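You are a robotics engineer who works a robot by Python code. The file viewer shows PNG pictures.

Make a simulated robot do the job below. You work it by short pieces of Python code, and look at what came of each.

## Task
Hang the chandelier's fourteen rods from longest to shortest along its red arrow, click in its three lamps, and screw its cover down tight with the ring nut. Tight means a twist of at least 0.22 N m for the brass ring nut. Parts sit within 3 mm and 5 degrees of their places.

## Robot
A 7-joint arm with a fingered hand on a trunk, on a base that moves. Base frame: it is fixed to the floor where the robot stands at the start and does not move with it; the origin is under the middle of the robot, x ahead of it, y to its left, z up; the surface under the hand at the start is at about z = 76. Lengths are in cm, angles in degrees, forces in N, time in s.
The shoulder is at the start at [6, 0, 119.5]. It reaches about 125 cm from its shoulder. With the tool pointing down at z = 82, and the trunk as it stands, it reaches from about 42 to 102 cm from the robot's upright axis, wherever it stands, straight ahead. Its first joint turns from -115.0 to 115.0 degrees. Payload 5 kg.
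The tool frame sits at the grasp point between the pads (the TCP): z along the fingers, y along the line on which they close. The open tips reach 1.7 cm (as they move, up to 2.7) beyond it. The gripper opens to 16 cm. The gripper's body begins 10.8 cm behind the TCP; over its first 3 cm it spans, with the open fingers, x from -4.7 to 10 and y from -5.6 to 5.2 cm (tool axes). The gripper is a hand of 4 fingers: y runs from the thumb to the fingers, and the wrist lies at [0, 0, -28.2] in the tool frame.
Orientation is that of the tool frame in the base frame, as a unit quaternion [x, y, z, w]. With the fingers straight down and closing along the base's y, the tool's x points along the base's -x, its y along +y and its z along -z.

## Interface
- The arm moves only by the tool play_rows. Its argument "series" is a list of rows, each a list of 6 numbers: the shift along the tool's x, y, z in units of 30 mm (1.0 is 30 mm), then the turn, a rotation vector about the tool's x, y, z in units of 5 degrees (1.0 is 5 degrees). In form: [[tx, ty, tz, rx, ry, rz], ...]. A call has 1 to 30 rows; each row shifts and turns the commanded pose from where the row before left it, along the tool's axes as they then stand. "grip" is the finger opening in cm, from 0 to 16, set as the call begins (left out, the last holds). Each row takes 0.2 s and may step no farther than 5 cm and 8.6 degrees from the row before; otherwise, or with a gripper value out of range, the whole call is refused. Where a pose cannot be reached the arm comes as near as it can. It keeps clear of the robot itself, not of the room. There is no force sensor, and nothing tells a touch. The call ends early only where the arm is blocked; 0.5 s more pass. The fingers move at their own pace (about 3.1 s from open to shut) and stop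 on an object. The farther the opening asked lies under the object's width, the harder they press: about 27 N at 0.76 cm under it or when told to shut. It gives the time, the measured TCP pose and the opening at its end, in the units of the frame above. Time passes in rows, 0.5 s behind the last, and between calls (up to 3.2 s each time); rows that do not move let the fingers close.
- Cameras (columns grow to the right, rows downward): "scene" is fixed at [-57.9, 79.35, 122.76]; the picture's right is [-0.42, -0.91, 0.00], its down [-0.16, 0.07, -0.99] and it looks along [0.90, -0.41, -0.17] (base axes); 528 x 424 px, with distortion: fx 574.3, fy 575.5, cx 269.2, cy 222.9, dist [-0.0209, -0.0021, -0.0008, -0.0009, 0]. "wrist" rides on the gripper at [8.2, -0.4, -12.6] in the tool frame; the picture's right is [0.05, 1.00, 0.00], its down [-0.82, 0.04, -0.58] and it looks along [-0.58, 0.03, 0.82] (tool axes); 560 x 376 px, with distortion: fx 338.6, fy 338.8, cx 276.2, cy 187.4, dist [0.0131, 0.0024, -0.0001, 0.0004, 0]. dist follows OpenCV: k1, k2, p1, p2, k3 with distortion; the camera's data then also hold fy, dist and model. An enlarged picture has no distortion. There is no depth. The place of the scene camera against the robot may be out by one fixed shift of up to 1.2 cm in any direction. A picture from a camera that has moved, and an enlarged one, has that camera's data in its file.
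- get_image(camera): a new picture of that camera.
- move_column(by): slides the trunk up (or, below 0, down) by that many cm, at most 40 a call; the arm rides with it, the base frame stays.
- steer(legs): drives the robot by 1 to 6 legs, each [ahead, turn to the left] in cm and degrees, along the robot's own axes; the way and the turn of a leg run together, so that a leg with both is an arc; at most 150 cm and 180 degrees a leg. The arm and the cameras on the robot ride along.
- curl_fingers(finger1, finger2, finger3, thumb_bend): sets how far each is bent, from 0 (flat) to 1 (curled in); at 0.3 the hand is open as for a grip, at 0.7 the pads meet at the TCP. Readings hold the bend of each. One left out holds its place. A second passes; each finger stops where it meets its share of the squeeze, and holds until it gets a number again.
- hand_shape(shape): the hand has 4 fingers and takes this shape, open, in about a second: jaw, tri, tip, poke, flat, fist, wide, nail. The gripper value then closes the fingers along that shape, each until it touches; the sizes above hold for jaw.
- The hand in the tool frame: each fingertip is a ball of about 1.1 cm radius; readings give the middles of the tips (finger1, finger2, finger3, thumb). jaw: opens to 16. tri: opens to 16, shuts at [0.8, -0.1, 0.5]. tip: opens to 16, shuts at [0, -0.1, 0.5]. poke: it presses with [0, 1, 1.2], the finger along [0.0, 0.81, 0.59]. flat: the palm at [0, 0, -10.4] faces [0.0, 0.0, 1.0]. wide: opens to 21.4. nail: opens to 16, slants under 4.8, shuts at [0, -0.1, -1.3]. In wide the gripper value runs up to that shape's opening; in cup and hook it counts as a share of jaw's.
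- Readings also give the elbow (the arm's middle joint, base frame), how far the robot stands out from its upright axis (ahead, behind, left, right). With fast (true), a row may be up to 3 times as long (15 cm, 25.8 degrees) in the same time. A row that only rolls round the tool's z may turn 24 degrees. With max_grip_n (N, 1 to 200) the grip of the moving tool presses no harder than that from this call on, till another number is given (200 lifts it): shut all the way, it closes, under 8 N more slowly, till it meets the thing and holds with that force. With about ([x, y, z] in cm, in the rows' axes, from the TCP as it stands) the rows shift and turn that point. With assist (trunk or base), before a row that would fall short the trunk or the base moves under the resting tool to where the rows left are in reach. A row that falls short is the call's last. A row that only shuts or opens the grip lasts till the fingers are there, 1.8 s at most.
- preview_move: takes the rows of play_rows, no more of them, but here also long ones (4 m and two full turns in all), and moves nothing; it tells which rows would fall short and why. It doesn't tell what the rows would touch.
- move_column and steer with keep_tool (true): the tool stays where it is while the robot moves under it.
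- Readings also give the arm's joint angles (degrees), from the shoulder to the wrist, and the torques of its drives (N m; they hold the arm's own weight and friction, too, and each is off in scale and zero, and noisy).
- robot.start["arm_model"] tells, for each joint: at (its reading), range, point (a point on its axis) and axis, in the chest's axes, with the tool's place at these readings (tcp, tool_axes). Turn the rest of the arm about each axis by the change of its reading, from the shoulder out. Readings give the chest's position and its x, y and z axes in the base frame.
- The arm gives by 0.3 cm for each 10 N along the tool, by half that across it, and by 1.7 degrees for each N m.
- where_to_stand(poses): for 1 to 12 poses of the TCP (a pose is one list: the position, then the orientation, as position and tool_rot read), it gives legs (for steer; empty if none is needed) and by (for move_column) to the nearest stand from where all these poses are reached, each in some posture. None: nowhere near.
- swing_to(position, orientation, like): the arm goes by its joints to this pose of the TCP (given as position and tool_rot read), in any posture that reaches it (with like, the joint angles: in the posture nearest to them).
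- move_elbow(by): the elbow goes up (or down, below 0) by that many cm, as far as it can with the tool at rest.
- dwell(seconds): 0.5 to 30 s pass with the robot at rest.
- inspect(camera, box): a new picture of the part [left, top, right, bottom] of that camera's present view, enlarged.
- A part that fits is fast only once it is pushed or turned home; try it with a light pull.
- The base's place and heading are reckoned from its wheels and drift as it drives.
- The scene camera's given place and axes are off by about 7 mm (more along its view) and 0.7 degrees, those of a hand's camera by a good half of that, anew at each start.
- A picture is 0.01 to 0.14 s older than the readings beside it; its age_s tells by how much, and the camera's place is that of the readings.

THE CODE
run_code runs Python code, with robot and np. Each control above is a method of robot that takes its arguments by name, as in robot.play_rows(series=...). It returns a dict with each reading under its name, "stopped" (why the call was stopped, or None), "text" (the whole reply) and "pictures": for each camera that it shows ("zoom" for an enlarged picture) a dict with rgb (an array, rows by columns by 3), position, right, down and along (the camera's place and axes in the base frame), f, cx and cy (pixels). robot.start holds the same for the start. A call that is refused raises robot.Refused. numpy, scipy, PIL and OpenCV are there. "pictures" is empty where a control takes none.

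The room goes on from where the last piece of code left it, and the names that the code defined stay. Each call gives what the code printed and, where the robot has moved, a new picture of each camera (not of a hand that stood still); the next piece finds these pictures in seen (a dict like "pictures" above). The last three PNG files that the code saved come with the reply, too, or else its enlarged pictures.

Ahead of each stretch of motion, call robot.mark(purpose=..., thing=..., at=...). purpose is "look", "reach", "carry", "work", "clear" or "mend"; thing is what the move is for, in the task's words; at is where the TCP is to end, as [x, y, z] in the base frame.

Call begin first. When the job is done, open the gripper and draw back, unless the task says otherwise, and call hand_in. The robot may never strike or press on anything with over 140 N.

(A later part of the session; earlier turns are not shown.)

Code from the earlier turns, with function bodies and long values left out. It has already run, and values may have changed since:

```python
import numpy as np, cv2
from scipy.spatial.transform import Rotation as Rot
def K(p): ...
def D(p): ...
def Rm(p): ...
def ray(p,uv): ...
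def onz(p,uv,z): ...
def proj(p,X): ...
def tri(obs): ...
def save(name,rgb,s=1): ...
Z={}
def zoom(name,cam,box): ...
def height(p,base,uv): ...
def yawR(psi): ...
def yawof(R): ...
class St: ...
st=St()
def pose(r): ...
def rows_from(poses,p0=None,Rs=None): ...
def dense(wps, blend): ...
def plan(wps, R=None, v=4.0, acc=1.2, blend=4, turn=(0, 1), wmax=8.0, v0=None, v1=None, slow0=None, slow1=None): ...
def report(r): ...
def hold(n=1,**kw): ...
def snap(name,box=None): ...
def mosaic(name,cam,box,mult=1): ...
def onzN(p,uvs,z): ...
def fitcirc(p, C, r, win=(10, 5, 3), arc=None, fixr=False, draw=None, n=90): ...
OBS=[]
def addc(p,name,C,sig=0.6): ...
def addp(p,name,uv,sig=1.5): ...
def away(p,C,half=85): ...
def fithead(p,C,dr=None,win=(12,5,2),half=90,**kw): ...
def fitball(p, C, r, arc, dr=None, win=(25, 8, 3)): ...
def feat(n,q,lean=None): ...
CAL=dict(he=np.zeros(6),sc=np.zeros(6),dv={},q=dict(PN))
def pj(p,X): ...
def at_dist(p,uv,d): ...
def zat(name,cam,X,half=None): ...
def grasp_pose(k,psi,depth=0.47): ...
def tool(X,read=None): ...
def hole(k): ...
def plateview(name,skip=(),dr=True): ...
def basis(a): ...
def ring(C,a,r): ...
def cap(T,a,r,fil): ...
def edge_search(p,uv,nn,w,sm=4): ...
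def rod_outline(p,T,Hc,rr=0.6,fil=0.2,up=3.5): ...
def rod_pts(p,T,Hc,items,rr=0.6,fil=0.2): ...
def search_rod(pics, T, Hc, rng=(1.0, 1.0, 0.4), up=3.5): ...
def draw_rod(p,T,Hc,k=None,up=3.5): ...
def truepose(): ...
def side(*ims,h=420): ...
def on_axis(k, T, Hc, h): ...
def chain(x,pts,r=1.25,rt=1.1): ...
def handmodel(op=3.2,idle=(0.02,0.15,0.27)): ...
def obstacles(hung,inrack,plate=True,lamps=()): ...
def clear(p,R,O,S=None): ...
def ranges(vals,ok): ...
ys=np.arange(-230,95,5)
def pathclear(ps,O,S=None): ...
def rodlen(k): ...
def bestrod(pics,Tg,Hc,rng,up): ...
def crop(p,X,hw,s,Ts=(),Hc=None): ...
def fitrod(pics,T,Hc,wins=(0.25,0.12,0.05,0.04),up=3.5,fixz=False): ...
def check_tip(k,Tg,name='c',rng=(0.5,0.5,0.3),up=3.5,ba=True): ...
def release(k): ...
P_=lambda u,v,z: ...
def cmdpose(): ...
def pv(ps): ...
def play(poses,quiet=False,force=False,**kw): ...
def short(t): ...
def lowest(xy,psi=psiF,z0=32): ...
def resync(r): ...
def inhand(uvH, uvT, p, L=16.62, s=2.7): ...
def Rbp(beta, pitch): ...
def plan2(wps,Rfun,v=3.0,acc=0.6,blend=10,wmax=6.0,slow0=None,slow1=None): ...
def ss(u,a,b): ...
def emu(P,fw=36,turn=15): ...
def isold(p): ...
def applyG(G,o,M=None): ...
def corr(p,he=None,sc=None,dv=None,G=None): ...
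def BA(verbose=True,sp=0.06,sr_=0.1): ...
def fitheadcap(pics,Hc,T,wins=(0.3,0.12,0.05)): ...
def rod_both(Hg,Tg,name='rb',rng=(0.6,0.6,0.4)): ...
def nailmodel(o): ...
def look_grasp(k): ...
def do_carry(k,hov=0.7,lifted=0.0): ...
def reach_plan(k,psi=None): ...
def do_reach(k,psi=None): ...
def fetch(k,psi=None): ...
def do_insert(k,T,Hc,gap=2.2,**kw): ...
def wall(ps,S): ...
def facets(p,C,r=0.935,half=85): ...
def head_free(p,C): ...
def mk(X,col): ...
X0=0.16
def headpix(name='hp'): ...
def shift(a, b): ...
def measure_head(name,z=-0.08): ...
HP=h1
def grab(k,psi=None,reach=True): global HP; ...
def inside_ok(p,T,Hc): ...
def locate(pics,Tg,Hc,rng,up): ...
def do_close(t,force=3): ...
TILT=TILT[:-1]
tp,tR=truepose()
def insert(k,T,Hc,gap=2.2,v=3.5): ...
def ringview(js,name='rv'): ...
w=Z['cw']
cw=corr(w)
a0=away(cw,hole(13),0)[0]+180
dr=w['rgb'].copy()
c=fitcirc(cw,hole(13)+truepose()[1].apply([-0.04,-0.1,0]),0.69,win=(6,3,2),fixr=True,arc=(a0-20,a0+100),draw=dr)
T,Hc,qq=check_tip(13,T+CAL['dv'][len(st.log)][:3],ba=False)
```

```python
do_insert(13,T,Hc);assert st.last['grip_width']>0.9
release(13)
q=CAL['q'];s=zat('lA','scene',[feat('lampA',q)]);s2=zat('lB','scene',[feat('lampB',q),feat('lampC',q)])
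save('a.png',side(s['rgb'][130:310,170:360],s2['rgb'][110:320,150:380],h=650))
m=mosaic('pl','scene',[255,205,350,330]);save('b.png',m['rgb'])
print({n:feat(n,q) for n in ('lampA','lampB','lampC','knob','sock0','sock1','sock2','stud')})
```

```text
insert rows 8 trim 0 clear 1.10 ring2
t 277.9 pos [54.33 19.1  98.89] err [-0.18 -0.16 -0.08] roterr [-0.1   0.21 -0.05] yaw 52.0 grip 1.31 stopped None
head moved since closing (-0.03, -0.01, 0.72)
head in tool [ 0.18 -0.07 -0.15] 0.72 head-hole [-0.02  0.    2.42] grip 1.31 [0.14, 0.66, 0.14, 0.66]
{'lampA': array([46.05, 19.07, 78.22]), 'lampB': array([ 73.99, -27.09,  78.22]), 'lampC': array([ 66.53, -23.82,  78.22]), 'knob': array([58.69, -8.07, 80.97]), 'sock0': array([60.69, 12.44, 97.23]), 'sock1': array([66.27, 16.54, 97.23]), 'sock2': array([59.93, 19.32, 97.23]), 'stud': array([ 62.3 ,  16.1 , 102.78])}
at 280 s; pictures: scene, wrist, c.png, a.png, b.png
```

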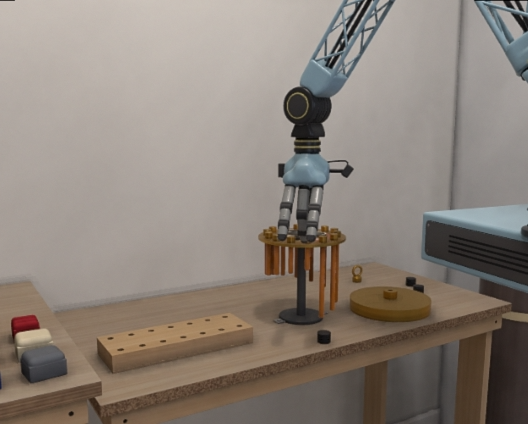

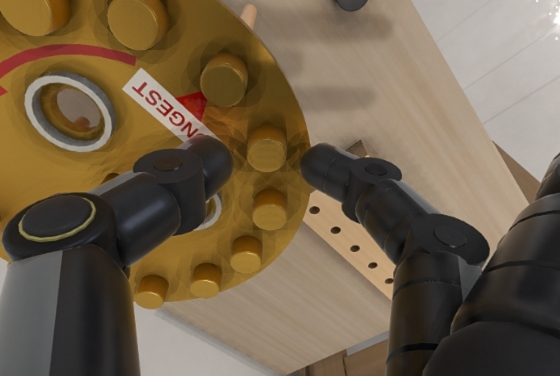

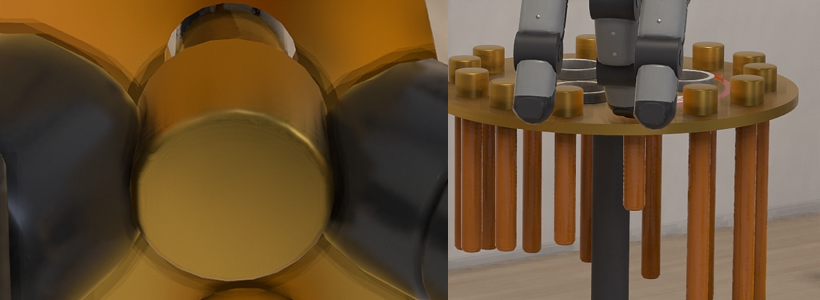

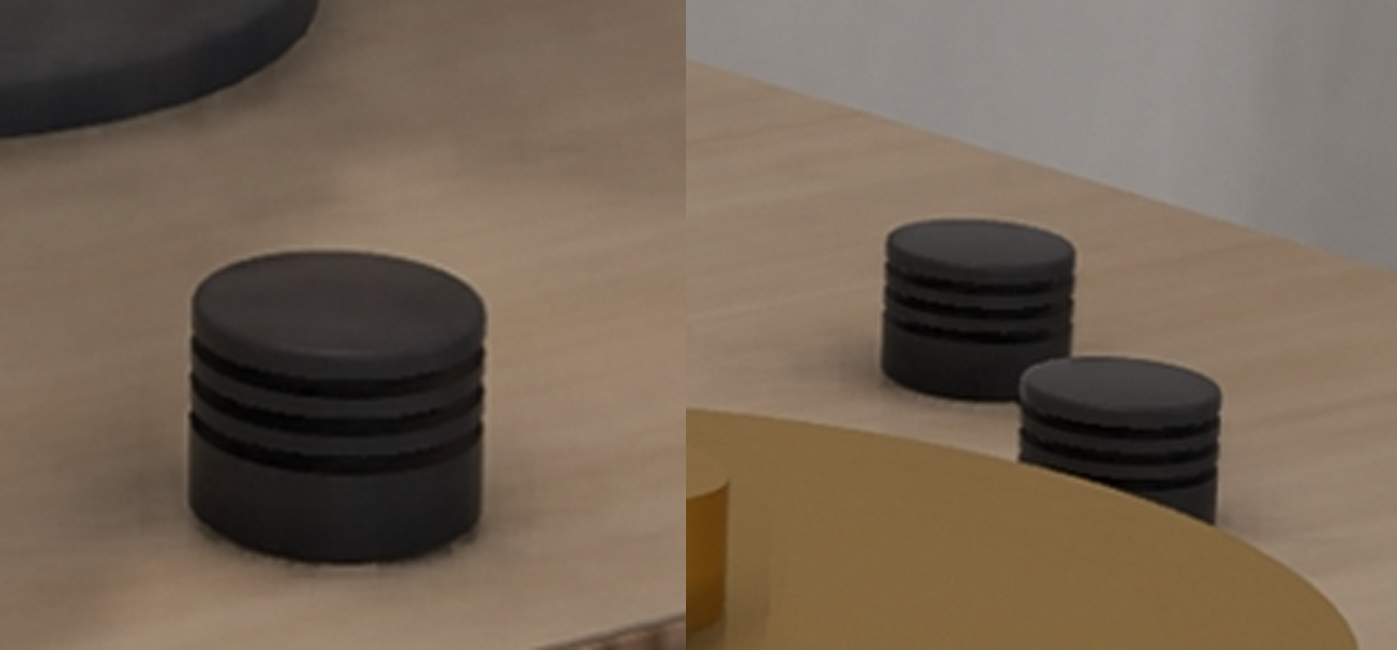

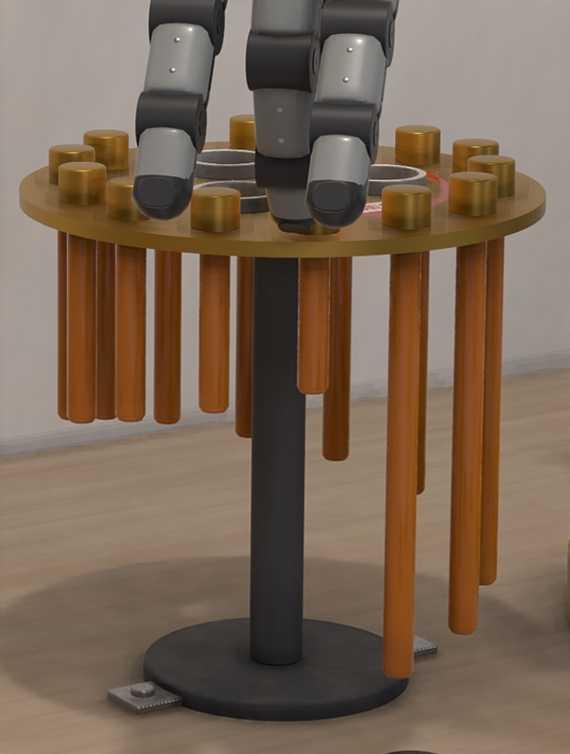

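```python
m=corr(Z['v1plate'])
for j in (0,2):
    C=feat('sock%d'%j,CAL['q']);print('ring inner',fitcirc(m,C,1.55,win=(4,2),arc=away(m,C,88))[1:],fitcirc(m,C,1.55,win=(4,2),arc=np.array(away(m,C,88))+180)[1:],'outer',fitcirc(m,C,1.83,win=(4,2),arc=away(m,C,88))[1:],'hole',fitcirc(m,C-[0,0,0.6],1.1,win=(8,3),arc=np.array(away(m,C,70))+180)[1:])
def fitcap(pics,Hc,T,r,fil,up,wins=(0.25,0.1,0.05)):
    old=rod_pts.__defaults__;rod_pts.__defaults__=(r,fil)
    try: H2,q=fitrod(pics,Hc,T,wins=wins,up=up);d=[draw_rod(p,H2,T,up=up) for p in pics]
    finally: rod_pts.__defaults__=old
    return H2,q,d
NUT=tri([(corr(dict(Z['right0'])),(522,450)),(corr(Z['w0nut']),(558/1.5,473/1.5))]);print('nut ring centre',NUT)
NUTP=NUT[0];TZ=76.03
LP={n:feat('lamp'+n,CAL['q']) for n in 'ABC'}
def obst2(lampsin=(),ontable='ABC',cover=True,nut=True,plate=True):
    O=obstacles(range(14),[],plate=plate,lamps=())
    q=CAL['q']
    for j in lampsin: c=feat('sock%d'%j,q);O.append(('lamp@%d'%j,c[0],c[1],1.5,q['pz'],q['pz']+2.2))
    for n in ontable: O.append(('lamp'+n,LP[n][0],LP[n][1],1.5,TZ,TZ+2.2))
    if cover: O+=[('cover',q['kx'],q['ky'],10.4,TZ,TZ+3.0),('knob',q['kx'],q['ky'],1.8,TZ,TZ+5)]
    if nut: O.append(('nut',NUTP[0],NUTP[1],1.6,TZ,TZ+4.8))
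    O+=[('post',q['pcx'],q['pcy'],1.1,TZ,q['pz']),('foot',q['pcx'],q['pcy'],5.6,TZ,TZ+0.9),('rack1',56.9,37,7,TZ,79.7)]
    return O
HL=np.vstack([handmodel(4.0),handmodel(2.6)])
for j,done in ((2,()),(0,(2,)),(1,(2,0))):
    O=[o for o in obst2(done,plate=False) if o[0]!='ring%d'%j];C=feat('sock%d'%j,CAL['q'])-[0,0,0.6]
    c=[min(clear(C+[0,0,2.0+dz],yawR(y),O,HL) for dz in(0,0.5,1,2,4)) for y in ys]
    print('socket',j,'>.15',ranges(ys,np.array([x[0] for x in c])>0.15),'>.4',ranges(ys,np.array([x[0] for x in c])>0.4))
for n,left in (('A','BC'),('C','B'),('B','')):
    O=obst2((),left);c=[min(clear(LP[n]+[0,0,dz],yawR(y),O,HL) for dz in np.arange(0,22,2)) for y in ys]
    print('lamp',n,'>.6',ranges(ys,np.array([x[0] for x in c])>0.6),'>1',ranges(ys,np.array([x[0] for x in c])>0.99),max(c))
```

```text
ring inner (np.float64(1.5429487532232997), 0.2076205698192507, 1.0) (np.float64(1.5410768780997202), 0.19892389352179668, 1.0) outer (np.float64(1.8368720342729394), 0.23768749994435084, 1.0) hole (np.float64(1.0890527615998804), 0.21983657666538195, 1.0)
ring inner (np.float64(1.5462925695163947), 0.2160270371393596, 1.0) (np.float64(1.5442933059835917), 0.2247948241172727, 1.0) outer (np.float64(1.8367013679966575), 0.21428681783801273, 1.0) hole (np.float64(1.096235973774505), 0.24125825020274871, 0.9777777777777777)
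nut ring centre (array([ 84.3 , -14.85,  79.41]), [array([0.34, 0.08]), array([0.27, 0.23])])
socket 2 >.15 [(-50, -50), (-35, -20), (80, 85)] >.4 [(-30, -25)]
socket 0 >.15 [(-150, -135), (75, 85)] >.4 [(-140, -135), (80, 80)]
socket 1 >.15 [(-155, -150), (-20, -10)] >.4 [(-155, -155)]
lamp A >.6 [(-5, -5)] >1 [] (np.float64(0.6761840006483015), 'plate')
lamp C >.6 [(-230, -150), (-75, -35), (90, 90)] >1 [(-230, -155), (-75, -40), (90, 90)] (np.float64(4.712216274143065), 'lampB')
lamp B >.6 [(-230, -60), (-45, -35), (-20, 10), (65, 90)] >1 [(-230, -65), (-45, -40), (-15, 10), (70, 90)] (np.float64(9.118926268470195), 'cover')
at 280 s; pictures: none, as the robot has not moved
```

```python
def hm2(op):
    S=handmodel(op);S=S[S[:,2]>-12.5]
    U=[[x,y,-13,2.8] for x in(-2,0,2) for y in(-2.8,0,2.8)]+[[8.2,-0.4,-13.2,2.5],[6,-0.4,-14.5,2],[-4.7,0,-13.3,1.7],[-4.7,0,-14.8,1.7],[0,0,-17,4.0],[0,0,-20,3.5],[0,0,-23,3.7],[0,0,-28.2,6.5]]
    return np.vstack([S,U])
HL=np.vstack([hm2(4.2),hm2(2.6)])
RA=yawR(-27);gA=LP['A']-[0,0,0.58]-RA.apply([X0,-0.08,0.5]);out=-RA.apply([-1,0,0])
O=obst2((),'BC');hv=gA+out*3.6+[0,0,5]
ps=plan([st.p+[0,0,5],np.r_[hv[:2],103.9],hv],RA,blend=[2.5,6],turn=(0.08,0.6),slow0=(1.5,1.2))
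print(len(ps),pv(ps),pathclear(ps[2:],O,HL),pathclear(ps,obst2((),'BC',plate=False),hm2(3.2)),clear(gA,RA,O,HL),clear(gA+out*1.8+[0,0,2.5],RA,O,HL))
assert pathclear(ps[2:],O,HL)[0]>0.6
robot.mark(purpose='reach',thing='first lamp',at=list(gA))
r=play(ps[:3],quiet=True) if False else None
r=play(ps,grip=4.2)
def fitlamp(C,name='lw',r0=1.48):
    w=zat(name,'wrist',[C],half=(46,31));cw=corr(w);dr=w['rgb'].copy()
    c=fitcirc(cw,C,r0,win=(25,8,2),arc=away(cw,C,85),draw=dr);return c,cw,dr
c,cw,dr=fitlamp(LP['A']-[0,0,0.06]);print(c,c[0]-LP['A'])
s=zat('ls','scene',[LP['A']]);cs=corr(s)
H2,q2,d=fitcap([cw,cs],c[0]+[0,0,0.06],c[0]-[0,0,2],c[1]+0.01,0.1,0.3);print(H2,q2)
save('a.png',side(dr,d[1],h=450))
```

```text
18 every row is in reach (np.float64(1.4509541660035574), 'head13') (np.float64(0.5409503574046832), 'head13') (np.float64(0.20041359025431332), 'rack1') (np.float64(1.0697052120957842), 'rack1')
t 283.5 pos [42.86 20.54 83.05] err [-0.16 -0.16 -0.09] roterr [ 0.11 -0.03  0.04] yaw -27.0 grip 4.13 stopped None
(array([45.72, 19.25, 78.16]), np.float64(1.4815160806679306), 0.232089535334474, 1.0) [-0.32  0.18 -0.06]
[45.61 19.29 78.31] 0.8679245283018868
at 284 s; pictures: scene, wrist, a.png
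```

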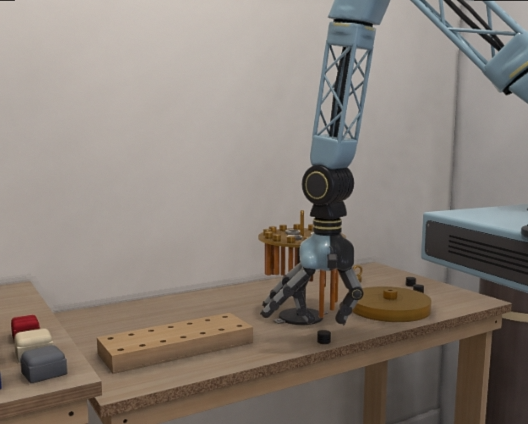

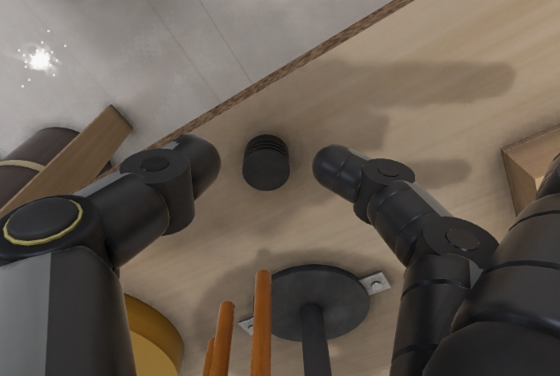

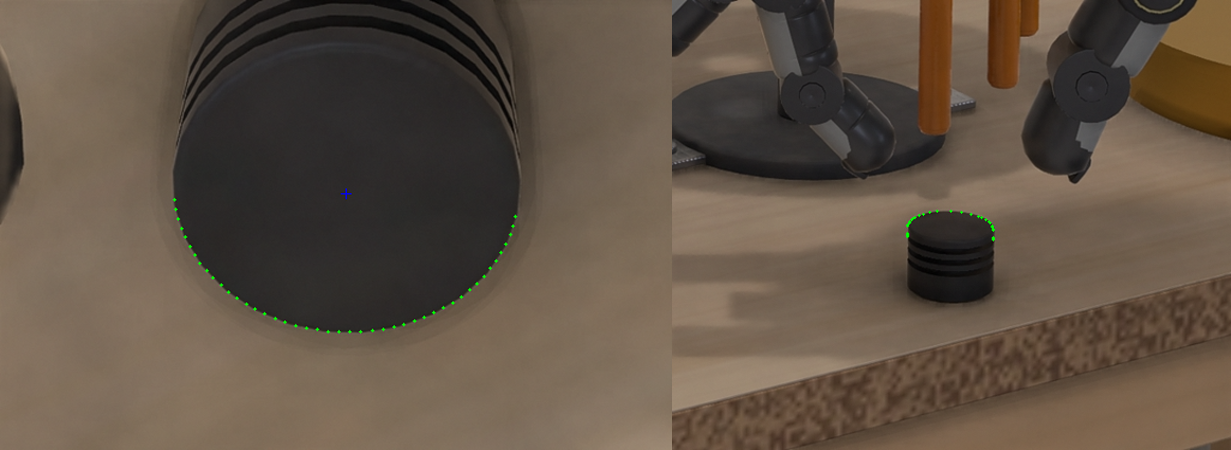

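```python
LP['A']=np.array([45.66,19.27,78.28]);st.p=st.p+[-0.1,-0.05,-0.03]
gA=LP['A']-[0,0,0.58]-RA.apply([X0-0.05,-0.08,0.5])
ps=plan([gA+out*0.8+[0,0,0.7],gA],RA,v=2,blend=1,slow1=(1,0.6));O=[o for o in obst2((),'BC') if o[0]!='rack1'];print(pathclear(ps,O,HL))
r=play(ps)
RL=1.468
def lamp_in_tool(name='lw'):
    w=mosaic(name,'wrist',[220,140,313,202]);cp=corr(w,dv=np.zeros(6),G=np.zeros(6));tp,tR=pose(st.last);C=tp+tR.apply([0.1,-0.08,0]);dr=w['rgb'].copy()
    c=fitcirc(cp,C,RL,win=(30,8,2),arc=away(cp,C,85),draw=dr);X=cp['position']+(c[0]-cp['position'])*RL/c[1]
    return tR.inv().apply(X-tp),tR.inv().apply(c[0]-tp),c[1],c[3],dr
res=lamp_in_tool();print(res[:4],'expected z',pose(st.last)[0][2]-78.22)
s=zat('ls','scene',[LP['A']]);save('a.png',side(res[4],s['rgb'][80:340,100:430],h=450))
```

```text
(np.float64(1.591678750473488), 'plate')
t 285.0 pos [45.73 19.23 78.13] err [-0.06 -0.06 -0.07] roterr [ 0.03  0.11 -0.07] yaw -27.1 grip 4.13 stopped None
(array([-0.02, -0.05, -0.15]), array([-0.12, -0.05, -0.  ]), np.float64(1.4849864494227534), 1.0) expected z -0.09000000000000341
at 285 s; pictures: scene, wrist, a.png
```

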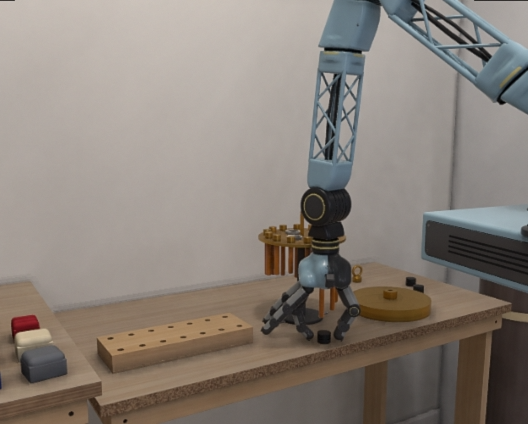

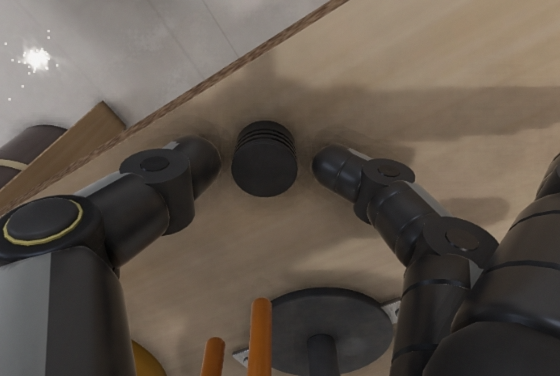

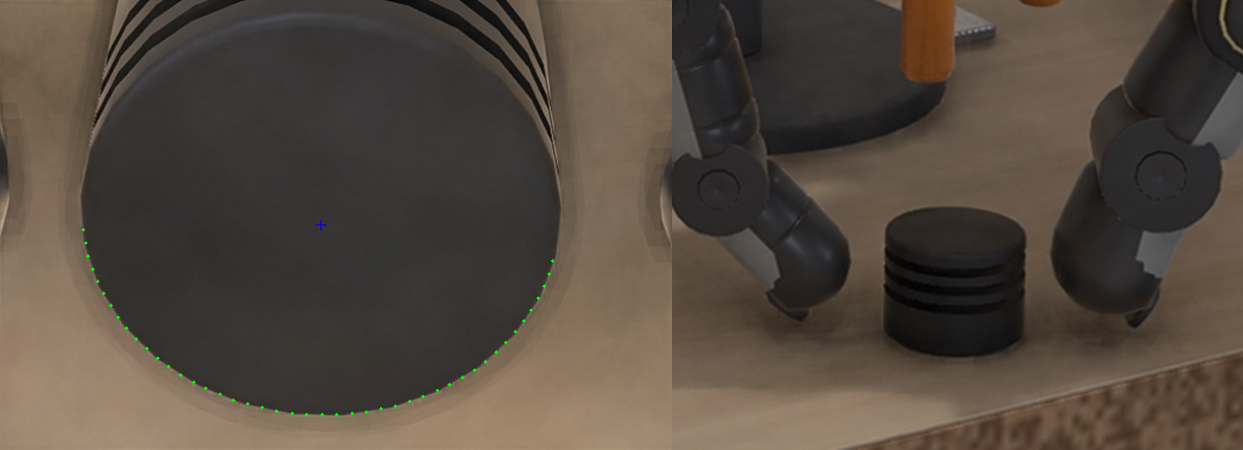

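```python
RL=1.474
def lamp_close(t,force=4):
    off=np.array([t[0]-X0,t[1]+0.05,t[2]+0.05]);ps=[(st.p+st.R.apply(off),st.R)]*2
    r=play(ps,grip=0,max_grip_n=force,quiet=True)
    for i in range(3):
        gap=r['fingertips'][1][1]-r['fingertips'][3][1]
        if gap>5.3: print('gap',gap,'waiting');r=hold(2,quiet=True)
    print('t',r['time_s'],'grip',r['grip_width'],r['fingertips'][1],r['fingertips'][3]);assert 4.5<gap<5.35
def lamp_held(name='lw'):
    w=mosaic(name,'wrist',[220,145,313,207]);cp=corr(w,dv=np.zeros(6),G=np.zeros(6));tp,tR=pose(st.last);C=tp+tR.apply([0.15,-0.03,-0.05]);dr=w['rgb'].copy()
    c=fitcirc(cp,C,RL,win=(25,8,2),arc=away(cp,C,55),draw=dr,fixr=True);return tR.inv().apply(c[0]-tp),c[3],dr
t=lamp_in_tool()[0];print(t);lamp_close(t);LH=lamp_held();print(LH[:2])
def sock(j): return feat('sock%d'%j,CAL['q'])
def lampS(t): return np.array([[t[0]+1.1*np.cos(a),t[1]+1.1*np.sin(a),z,0.4] for a in np.arange(0,6.28,0.5) for z in (0.4,1.7)])
hv=sock(2)+[0,0,0.4+2.2-0.06]-RA.apply(LH[0]);p0=st.p.copy()
ps=plan([p0+out*2.5+[0,0,4],np.r_[(p0+out*2.5)[:2],102],np.r_[hv[:2],102],hv],RA,v=3.6,acc=0.8,blend=[3,5,1.6])
O=[o for o in obst2((),'BC') if o[0]!='rack1'];print(len(ps),pathclear(ps,O,HL),pathclear(ps[:-2],O,lampS(LH[0])))
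assert pathclear(ps,O,HL)[0]>0.5 and pathclear(ps[:-2],O,lampS(LH[0]))[0]>0.5
robot.mark(purpose='carry',thing='first lamp',at=list(sock(2)+[0,0,1.5]))
r=play(ps);L2=lamp_held();print(L2[:2])
w=mosaic('lw2','wrist',[200,90,335,205]);s=zat('ls','scene',[sock(2)+[0,0,1]]);save('a.png',side(w['rgb'],s['rgb'][80:340,100:430],h=650))
```

```text
[-0.06 -0.05 -0.1 ]
t 285.9 grip 2.36 [-0.06, 2.35, 0.67] [-0.03, -2.5, 0.48]
(array([ 0.36,  0.08, -0.05]), 0.5555555555555556)
16 (np.float64(0.4971127234519577), 'ring2') (np.float64(1.779983543396361), 'head13')
Traceback (most recent call last):
  File "code98", line 19, in <module>
    assert pathclear(ps,O,HL)[0]>0.5 and pathclear(ps[:-2],O,lampS(LH[0]))[0]>0.5
           ^^^^^^^^^^^^^^^^^^^^^^^^^^^^^^^^^^^^^^^^^^^^^^^^^^^^^^^^^^^^^^^^^^^^^^
AssertionError
at 286 s; pictures: scene, wrist, 987_zoom.png, 990_zoom.png
```

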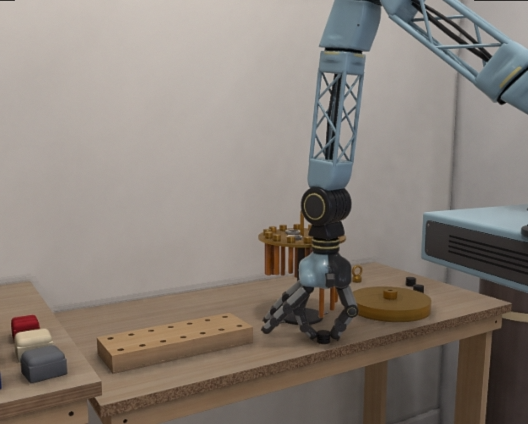

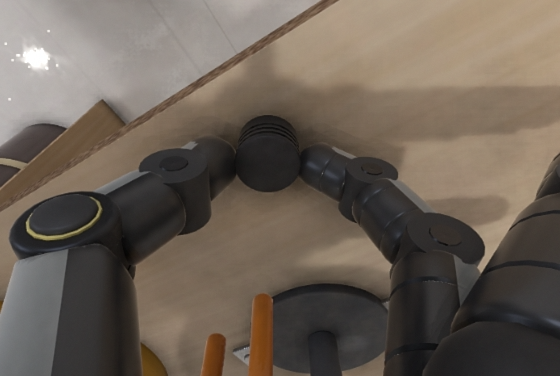

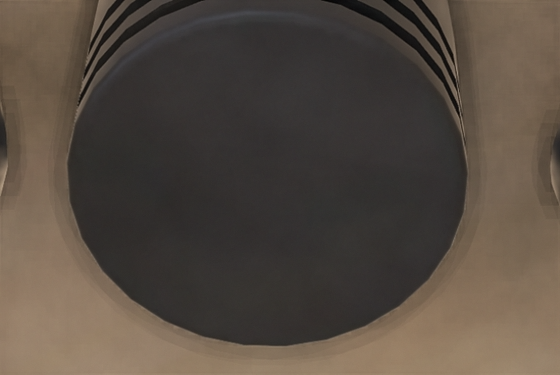

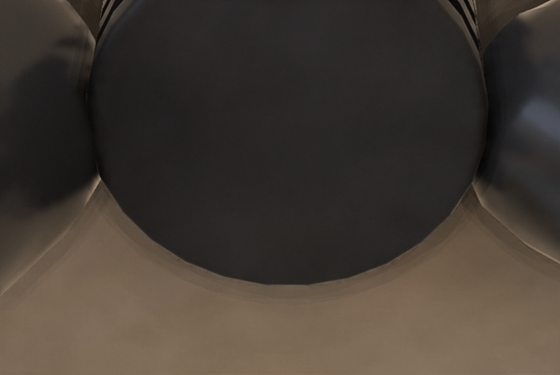

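```python
def lamp_held(name='lw'):
    w=mosaic(name,'wrist',[220,145,313,207]);cp=corr(w,dv=np.zeros(6),G=np.zeros(6));tp,tR=pose(st.last);best=None
    for x in (0.15,0.3,0.0,0.5,-0.2):
        C=tp+tR.apply([x,0.05,-0.05]);c=fitcirc(cp,C,RL,win=(12,5,2),arc=away(cp,C,55),fixr=True)
        if best is None or (c[3],-c[2])>(best[3],-best[2]): best=c
    return tR.inv().apply(best[0]-tp),best[3],w['rgb']
LH=lamp_held();print(LH[:2])
hv=sock(2)+[0,0,0.4+2.2-0.06]-RA.apply(LH[0]);p0=st.p.copy()
ps=plan([p0+out*2.5+[0,0,4],np.r_[(p0+out*2.5)[:2],102],np.r_[hv[:2],102],hv],RA,v=3.6,acc=0.8,blend=[3,5,1.6])
O=[o for o in obst2((),'BC') if o[0] not in('rack1','ring2')];print(len(ps),pathclear(ps,O,HL),pathclear(ps[:-2],O,lampS(LH[0])))
assert pathclear(ps,O,HL)[0]>0.5 and pathclear(ps[:-2],O,lampS(LH[0]))[0]>0.5
robot.mark(purpose='carry',thing='first lamp',at=list(sock(2)+[0,0,1.5]))
r=play(ps);L2=lamp_held();print(L2[:2])
w=mosaic('lw2','wrist',[200,90,335,205]);s=zat('ls','scene',[sock(2)+[0,0,1]]);save('a.png',side(w['rgb'],s['rgb'][80:340,100:430],h=650))
```

```text
(array([ 0.46,  0.2 , -0.05]), 1.0)
16 (np.float64(0.9495230799564753), 'head9') (np.float64(1.779983543396361), 'head13')
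t 289.6 pos [60.41 18.98 99.76] err [0.16 0.05 0.04] roterr [-0.   -0.   -0.07] yaw -27.1 grip 2.33 stopped None
(array([ 0.54,  0.04, -0.05]), 0.9888888888888889)
at 290 s; pictures: scene, wrist, a.png
```

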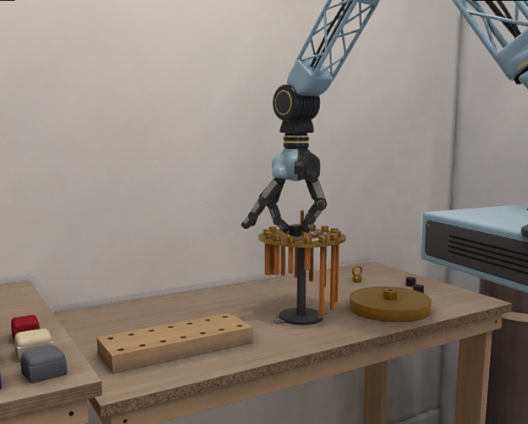

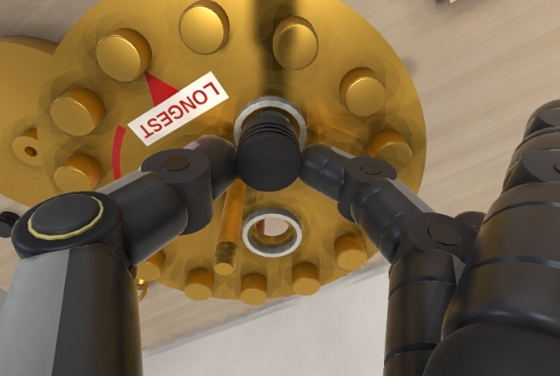

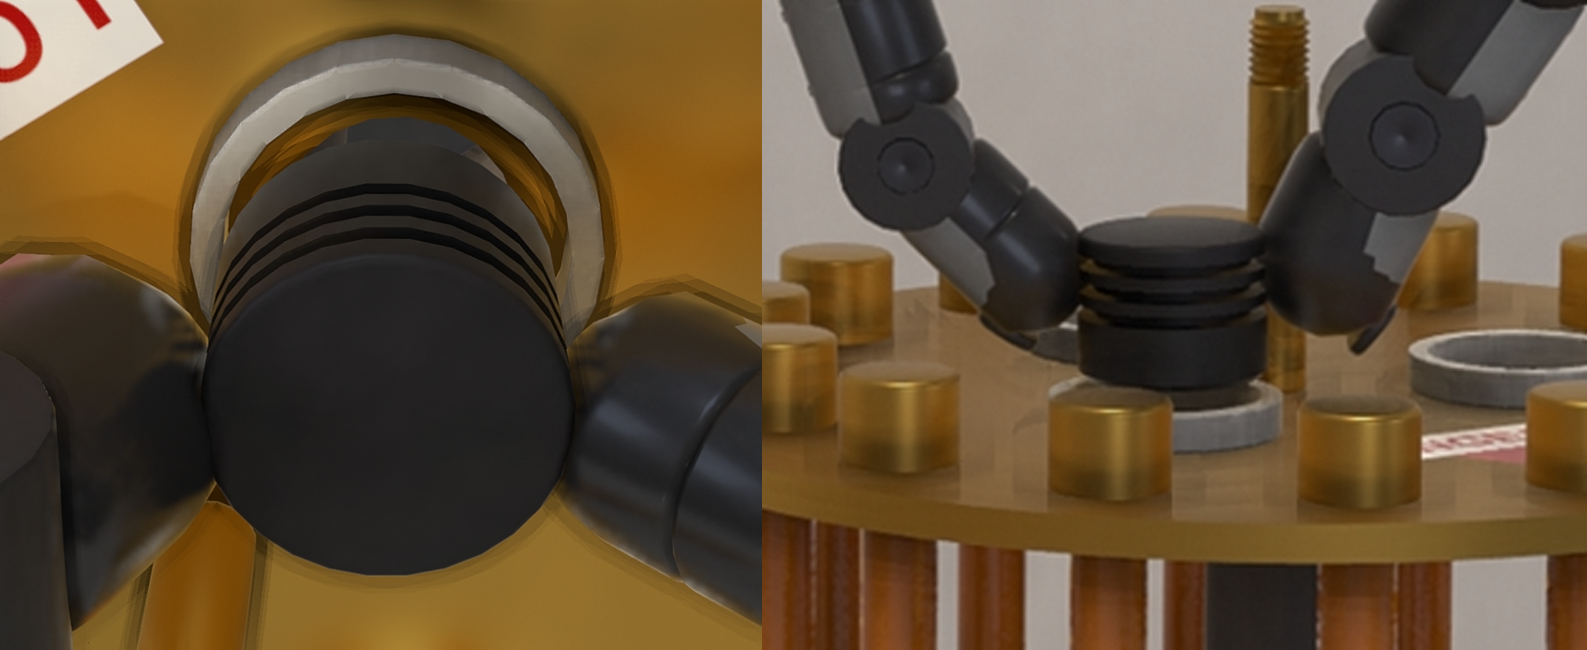

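```python
w=Z['lw2'];cp=corr(w,dv=np.zeros(6),G=np.zeros(6));tp,tR=pose(st.last);dr=w['rgb'].copy()
c=fitcirc(cp,tp+tR.apply([0.3,0,-0.05]),RL,win=(25,8,2),arc=away(cp,tp,60),draw=dr);print(tR.inv().apply(c[0]-tp),c[1:],pj(cp,c[0]),w['cx'],w['cy'])
w1=Z['lw'];cp1=corr(w1,dv=np.zeros(6),G=np.zeros(6));print(w1['cx'],w1['cy'],w1['f'],pj(cp1,c[0]))
d1=w1['rgb'].copy();c1=fitcirc(cp1,tp+tR.apply([0.3,0,-0.05]),RL,win=(25,8,2),arc=away(cp,tp,60),draw=d1);print(tR.inv().apply(c1[0]-tp),c1[1:])
save('a.png',side(dr,d1,h=500))
```

```text
[ 0.53  0.04 -0.05] (np.float64(1.4693096197250761), 0.23878944075811814, 0.9888888888888889) [[410.39 452.17]] 459.00496467817896 586.9
338.3 256.2 2040.2 [[289.68 121.47]]
[ 0.53  0.04 -0.05] (np.float64(1.469089985605119), 0.2236446244356552, 0.9888888888888889)
at 290 s; pictures: a.png
```

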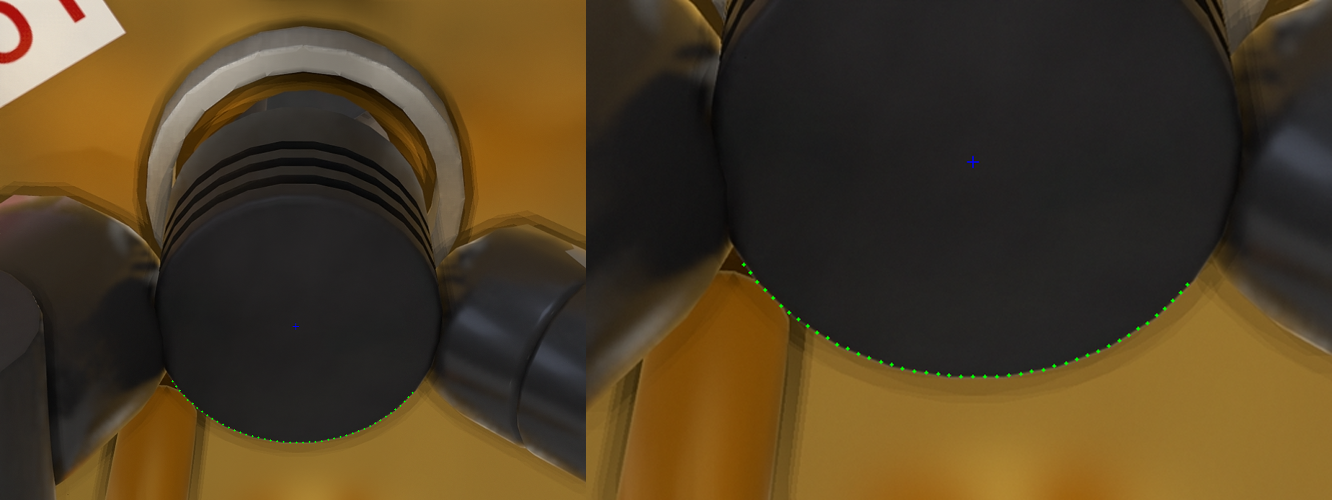

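```python
def camtool(p):
    tp,tR=pose(p['read']);return tR.inv().apply(np.array(p['position'])-tp),(tR.inv()*Rot.from_matrix(Rm(p).T)).as_rotvec(degrees=True)
seen_=set()
for p,nme,uv,sg in OBS:
    if p['cam']=='wrist' and p['view'] not in seen_: seen_.add(p['view']);print(p['view'],nme,*camtool(p))
for n in ('lw','lw2'): print(n,*camtool(Z[n]))
```

```text
1 h0 [  7.98  -0.43 -12.47] [-28.13 -26.49  83.94]
0 h5 [  8.21  -0.34 -12.63] [-28.08 -26.5   83.95]
2 eB3 [  8.16  -0.46 -12.62] [-28.23 -26.61  84.06]
3 eB3 [  8.09  -0.44 -12.68] [-28.03 -26.6   84.13]
5 h1 [  8.18  -0.4  -12.56] [-28.21 -26.65  84.05]
6 h1 [  8.18  -0.41 -12.67] [-28.13 -26.8   84.07]
10 eB6 [  8.22  -0.4  -12.71] [-28.37 -26.66  83.94]
12 h2 [  8.27  -0.43 -12.61] [-28.03 -26.67  84.04]
15 eB1 [  8.14  -0.36 -12.74] [-28.09 -26.67  83.96]
17 h3 [  8.05  -0.29 -12.64] [-27.95 -26.62  83.96]
20 eF4 [  8.13  -0.32 -12.71] [-28.03 -26.62  84.1 ]
22 h4 [  8.17  -0.34 -12.68] [-28.19 -26.63  84.08]
37 eB7 [  8.24  -0.37 -12.4 ] [-28.18 -26.75  84.01]
38 h4 [  8.1   -0.51 -12.57] [-28.16 -26.65  84.02]
42 eB7 [  8.13  -0.48 -12.63] [-28.18 -26.67  84.1 ]
45 h5 [  8.14  -0.29 -12.65] [-28.17 -26.64  84.12]
48 eB4 [  8.26  -0.5  -12.5 ] [-28.01 -26.85  84.1 ]
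50 h6 [  8.18  -0.4  -12.71] [-27.81 -26.64  84.04]
53 eF1 [  8.11  -0.43 -12.59] [-28.12 -26.65  84.18]
55 h7 [  8.36  -0.46 -12.65] [-27.95 -26.74  83.94]
58 eB2 [  8.28  -0.53 -12.73] [-28.2  -26.82  84.22]
60 h8 [  8.23  -0.42 -12.6 ] [-28.14 -26.86  83.94]
67 h9 [  8.25  -0.38 -12.6 ] [-28.23 -26.63  84.12]
71 eF6 [  8.29  -0.41 -12.63] [-28.09 -26.63  84.13]
74 h9 [  8.16  -0.36 -12.54] [-28.02 -26.74  84.1 ]
77 eB5 [  8.15  -0.38 -12.55] [-28.05 -26.66  84.12]
79 h10 [  8.18  -0.36 -12.67] [-28.13 -26.81  84.07]
82 eF2 [  8.02  -0.39 -12.66] [-27.98 -26.48  84.1 ]
84 h11 [  8.14  -0.5  -12.66] [-28.24 -26.73  84.13]
87 eF7 [  8.09  -0.5  -12.58] [-28.07 -26.62  84.  ]
89 h12 [  8.    -0.38 -12.73] [-28.14 -26.73  84.08]
92 eF3 [  8.17  -0.55 -12.76] [-28.12 -26.84  84.11]
94 h13 [  8.13  -0.38 -12.54] [-28.09 -26.81  84.07]
97 eF5 [  8.06  -0.43 -12.55] [-28.08 -26.86  84.01]
99 sock0 [  8.07  -0.49 -12.75] [-28.05 -26.85  84.05]
lw [  8.33  -0.47 -12.67] [-28.04 -26.69  83.88]
lw2 [  8.33  -0.47 -12.67] [-28.04 -26.69  83.88]
at 290 s; pictures: none, as the robot has not moved
```

```python
import inspect as _i
print({k:v for k,v in st.last.items() if k not in ('pictures','text')})
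print(st.p, yawof(st.R))
w=robot.get_image(camera='wrist')['pictures']['wrist']
s=robot.get_image(camera='scene')['pictures']['scene']
save('w.png',w['rgb'],2); save('s.png',s['rgb'],2)
```

```text
{'stopped': None, 'time_s': 289.6, 'position': [60.41, 18.98, 99.76], 'tool_rot': [0.234, 0.972, 0.0, 0.0], 'grip_width': 2.33, 'shape': 'tip', 'bend': [0.1, 0.63, 0.18, 0.65], 'fingertips': [[3.01, 11.33, -0.61], [-0.06, 2.35, 0.67], [-2.96, 10.59, -0.12], [0.0, -2.46, 0.35]], 'joint angles': [-30.0, 29.8, -9.1, 111.4, 7.2, 39.4, -46.6], 'joint torques': [-1.07, -35.15, -2.03, -14.3, 0.55, 0.04, 0.23], 'elbow': [29.22, 9.15, 161.1], "joints allow a turn about the tool's z of": [260.0, -180.0], 'trunk travel left (down, up)': [-55.1, 43.9], 'robot x, y, heading': [-1.82, -4.73, -0.1], 'stands out': [71.1, 31.0, 36.8, 35.0], 'chest position': [-1.74, -4.45, 119.62], 'chest axes': [[1.0, 0.0004, -0.0001], [-0.0004, 1.0, -0.0001], [0.0001, 0.0001, 1.0]]}
[60.25 18.93 99.72] [-27.   0.  -0.]
at 290 s; pictures: w.png, s.png
```

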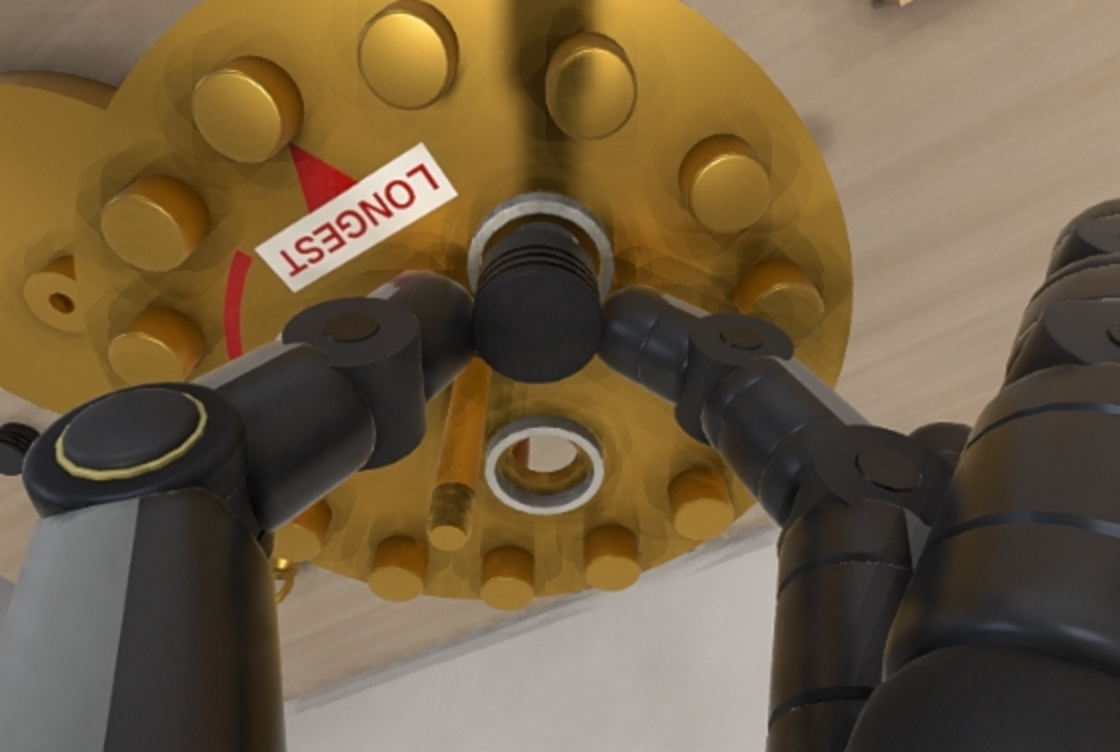

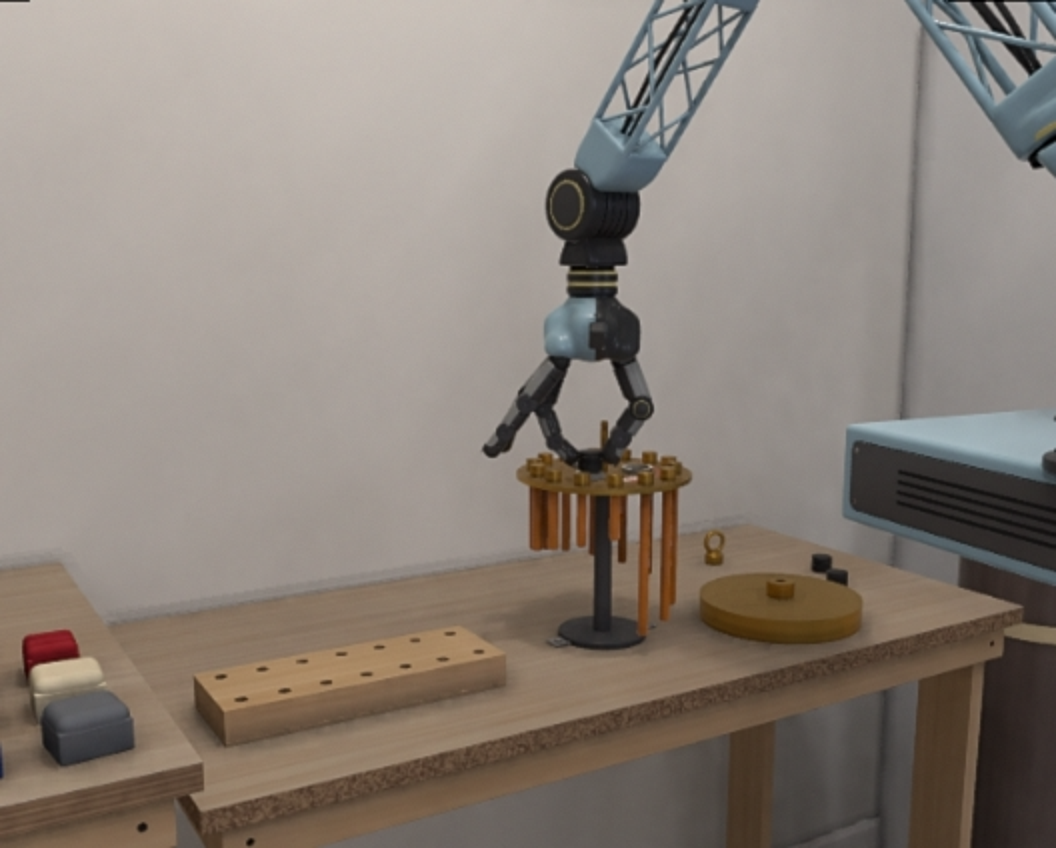

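```python
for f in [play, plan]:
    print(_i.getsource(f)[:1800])
w=mosaic('lw3','wrist',[220,85,320,200])
s=zat('ls3','scene',[[60,19.3,97.5]],half=(25,20))
save('w.png',w['rgb']); save('s.png',s['rgb'])
print(w['rgb'].shape,w['f'],s['rgb'].shape,s['f'])
```

```text
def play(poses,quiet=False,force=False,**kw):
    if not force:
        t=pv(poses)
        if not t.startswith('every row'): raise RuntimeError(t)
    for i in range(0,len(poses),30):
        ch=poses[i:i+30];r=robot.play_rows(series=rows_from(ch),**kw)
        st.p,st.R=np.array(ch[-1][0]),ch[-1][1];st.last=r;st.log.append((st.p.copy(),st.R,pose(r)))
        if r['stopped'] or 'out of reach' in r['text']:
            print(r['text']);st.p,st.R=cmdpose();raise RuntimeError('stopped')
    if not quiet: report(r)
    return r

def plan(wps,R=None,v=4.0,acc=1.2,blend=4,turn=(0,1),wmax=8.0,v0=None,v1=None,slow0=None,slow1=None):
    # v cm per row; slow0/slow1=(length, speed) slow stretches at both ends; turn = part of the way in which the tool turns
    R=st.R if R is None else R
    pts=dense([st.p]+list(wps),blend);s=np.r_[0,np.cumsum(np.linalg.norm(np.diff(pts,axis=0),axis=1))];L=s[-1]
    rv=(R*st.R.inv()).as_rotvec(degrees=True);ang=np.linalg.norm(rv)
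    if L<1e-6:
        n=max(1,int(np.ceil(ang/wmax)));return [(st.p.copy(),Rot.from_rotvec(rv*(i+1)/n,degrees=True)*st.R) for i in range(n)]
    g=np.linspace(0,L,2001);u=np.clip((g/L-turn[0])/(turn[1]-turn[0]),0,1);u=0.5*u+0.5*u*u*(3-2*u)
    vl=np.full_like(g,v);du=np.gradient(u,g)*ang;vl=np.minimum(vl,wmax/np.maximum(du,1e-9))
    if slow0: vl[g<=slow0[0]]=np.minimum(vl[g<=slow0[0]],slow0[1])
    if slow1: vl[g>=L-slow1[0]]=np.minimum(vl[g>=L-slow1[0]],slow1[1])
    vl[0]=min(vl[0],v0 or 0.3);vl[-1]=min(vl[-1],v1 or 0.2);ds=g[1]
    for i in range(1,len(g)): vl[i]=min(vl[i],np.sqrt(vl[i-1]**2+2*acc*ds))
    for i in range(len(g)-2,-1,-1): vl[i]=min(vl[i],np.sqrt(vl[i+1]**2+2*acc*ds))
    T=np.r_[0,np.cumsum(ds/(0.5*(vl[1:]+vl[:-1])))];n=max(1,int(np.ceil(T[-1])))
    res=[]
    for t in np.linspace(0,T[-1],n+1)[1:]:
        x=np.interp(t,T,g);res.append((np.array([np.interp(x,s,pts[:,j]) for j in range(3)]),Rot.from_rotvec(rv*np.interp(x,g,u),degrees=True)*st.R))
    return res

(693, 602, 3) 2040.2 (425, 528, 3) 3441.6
at 290 s; pictures: w.png, s.png
```

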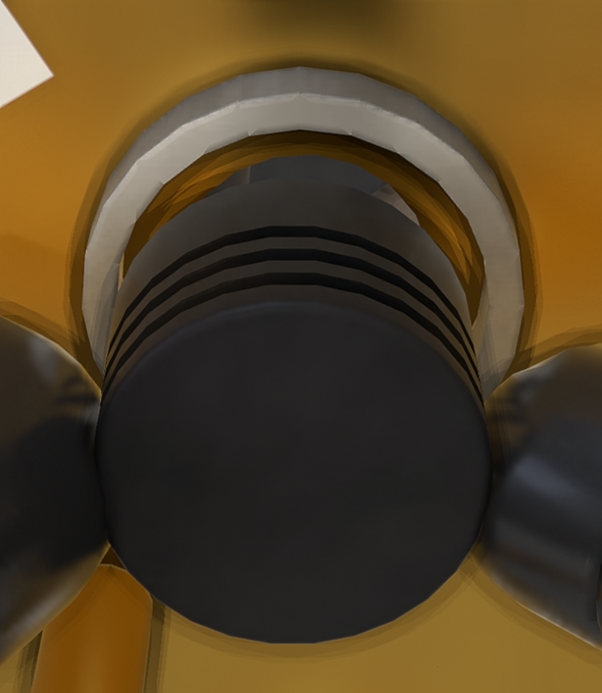

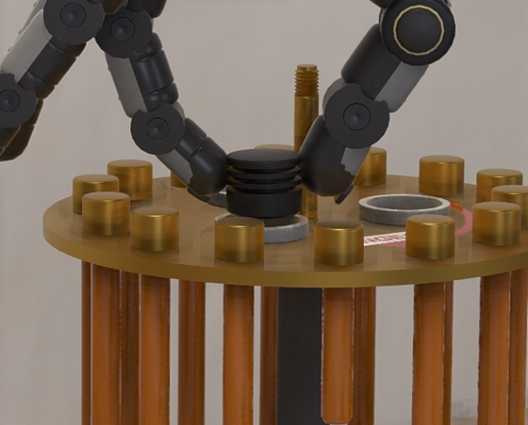

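```python
def fit3(p,C,r,arc=None,win=(10,5,2),n=90,fixz=False,draw=None):
    # horizontal circle of known radius: centre in 3D from one picture
    c,rr,e,fr=fitcirc(p,C,r,win=win,arc=arc,n=n,fixr=fixz,draw=draw)
    o=p['position'];return o+(c-o)*r/rr,c,rr,e,fr
w=Z['lw3'];cp=corr(w,dv=np.zeros(6),G=np.zeros(6));tp,tR=pose(st.last)
d=w['rgb'].copy()
Cl=tp+tR.apply([0.35,0.04,-0.1])
a=fit3(cp,Cl,RL,arc=None,win=(12,5,2),draw=d);print('top',a)
a2=fit3(cp,Cl,RL,arc=away(cp,Cl,70),win=(12,5,2),fixz=True);print('top far',a2)
S=sock(2);print(S)
aw=away(cp,S,100);near=(aw[0]+180,aw[1]+180)
b=fit3(cp,S,1.835,arc=near,win=(20,8,3),draw=d);print('ring outer',b)
b2=fit3(cp,b[1],1.545,arc=(near[0]+20,near[1]-20),win=(10,5,3),draw=d);print('ring inner',b2)
save('w.png',d,1.5)
s=Z['ls3'];save('s.png',s['rgb'][120:270,170:350],5)
```

```text
top (array([ 59.87,  19.29, 100.17]), array([60.04, 19.21, 99.86]), np.float64(1.5103910748282747), 0.6260517866356962, 0.6444444444444445)
top far (array([60.09, 19.2 , 99.86]), array([60.09, 19.2 , 99.86]), 1.474, 0.3651978392302975, 0.9222222222222223)
[59.93 19.32 97.23]
ring outer (array([59.84, 19.38, 97.26]), array([59.86, 19.37, 97.23]), np.float64(1.8390844865973661), 0.48619177547653564, 0.9444444444444444)
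ring inner (array([59.86, 19.38, 97.24]), array([59.86, 19.37, 97.23]), np.float64(1.5457701730331201), 0.27584462863952874, 0.9777777777777777)
at 290 s; pictures: w.png, s.png
```

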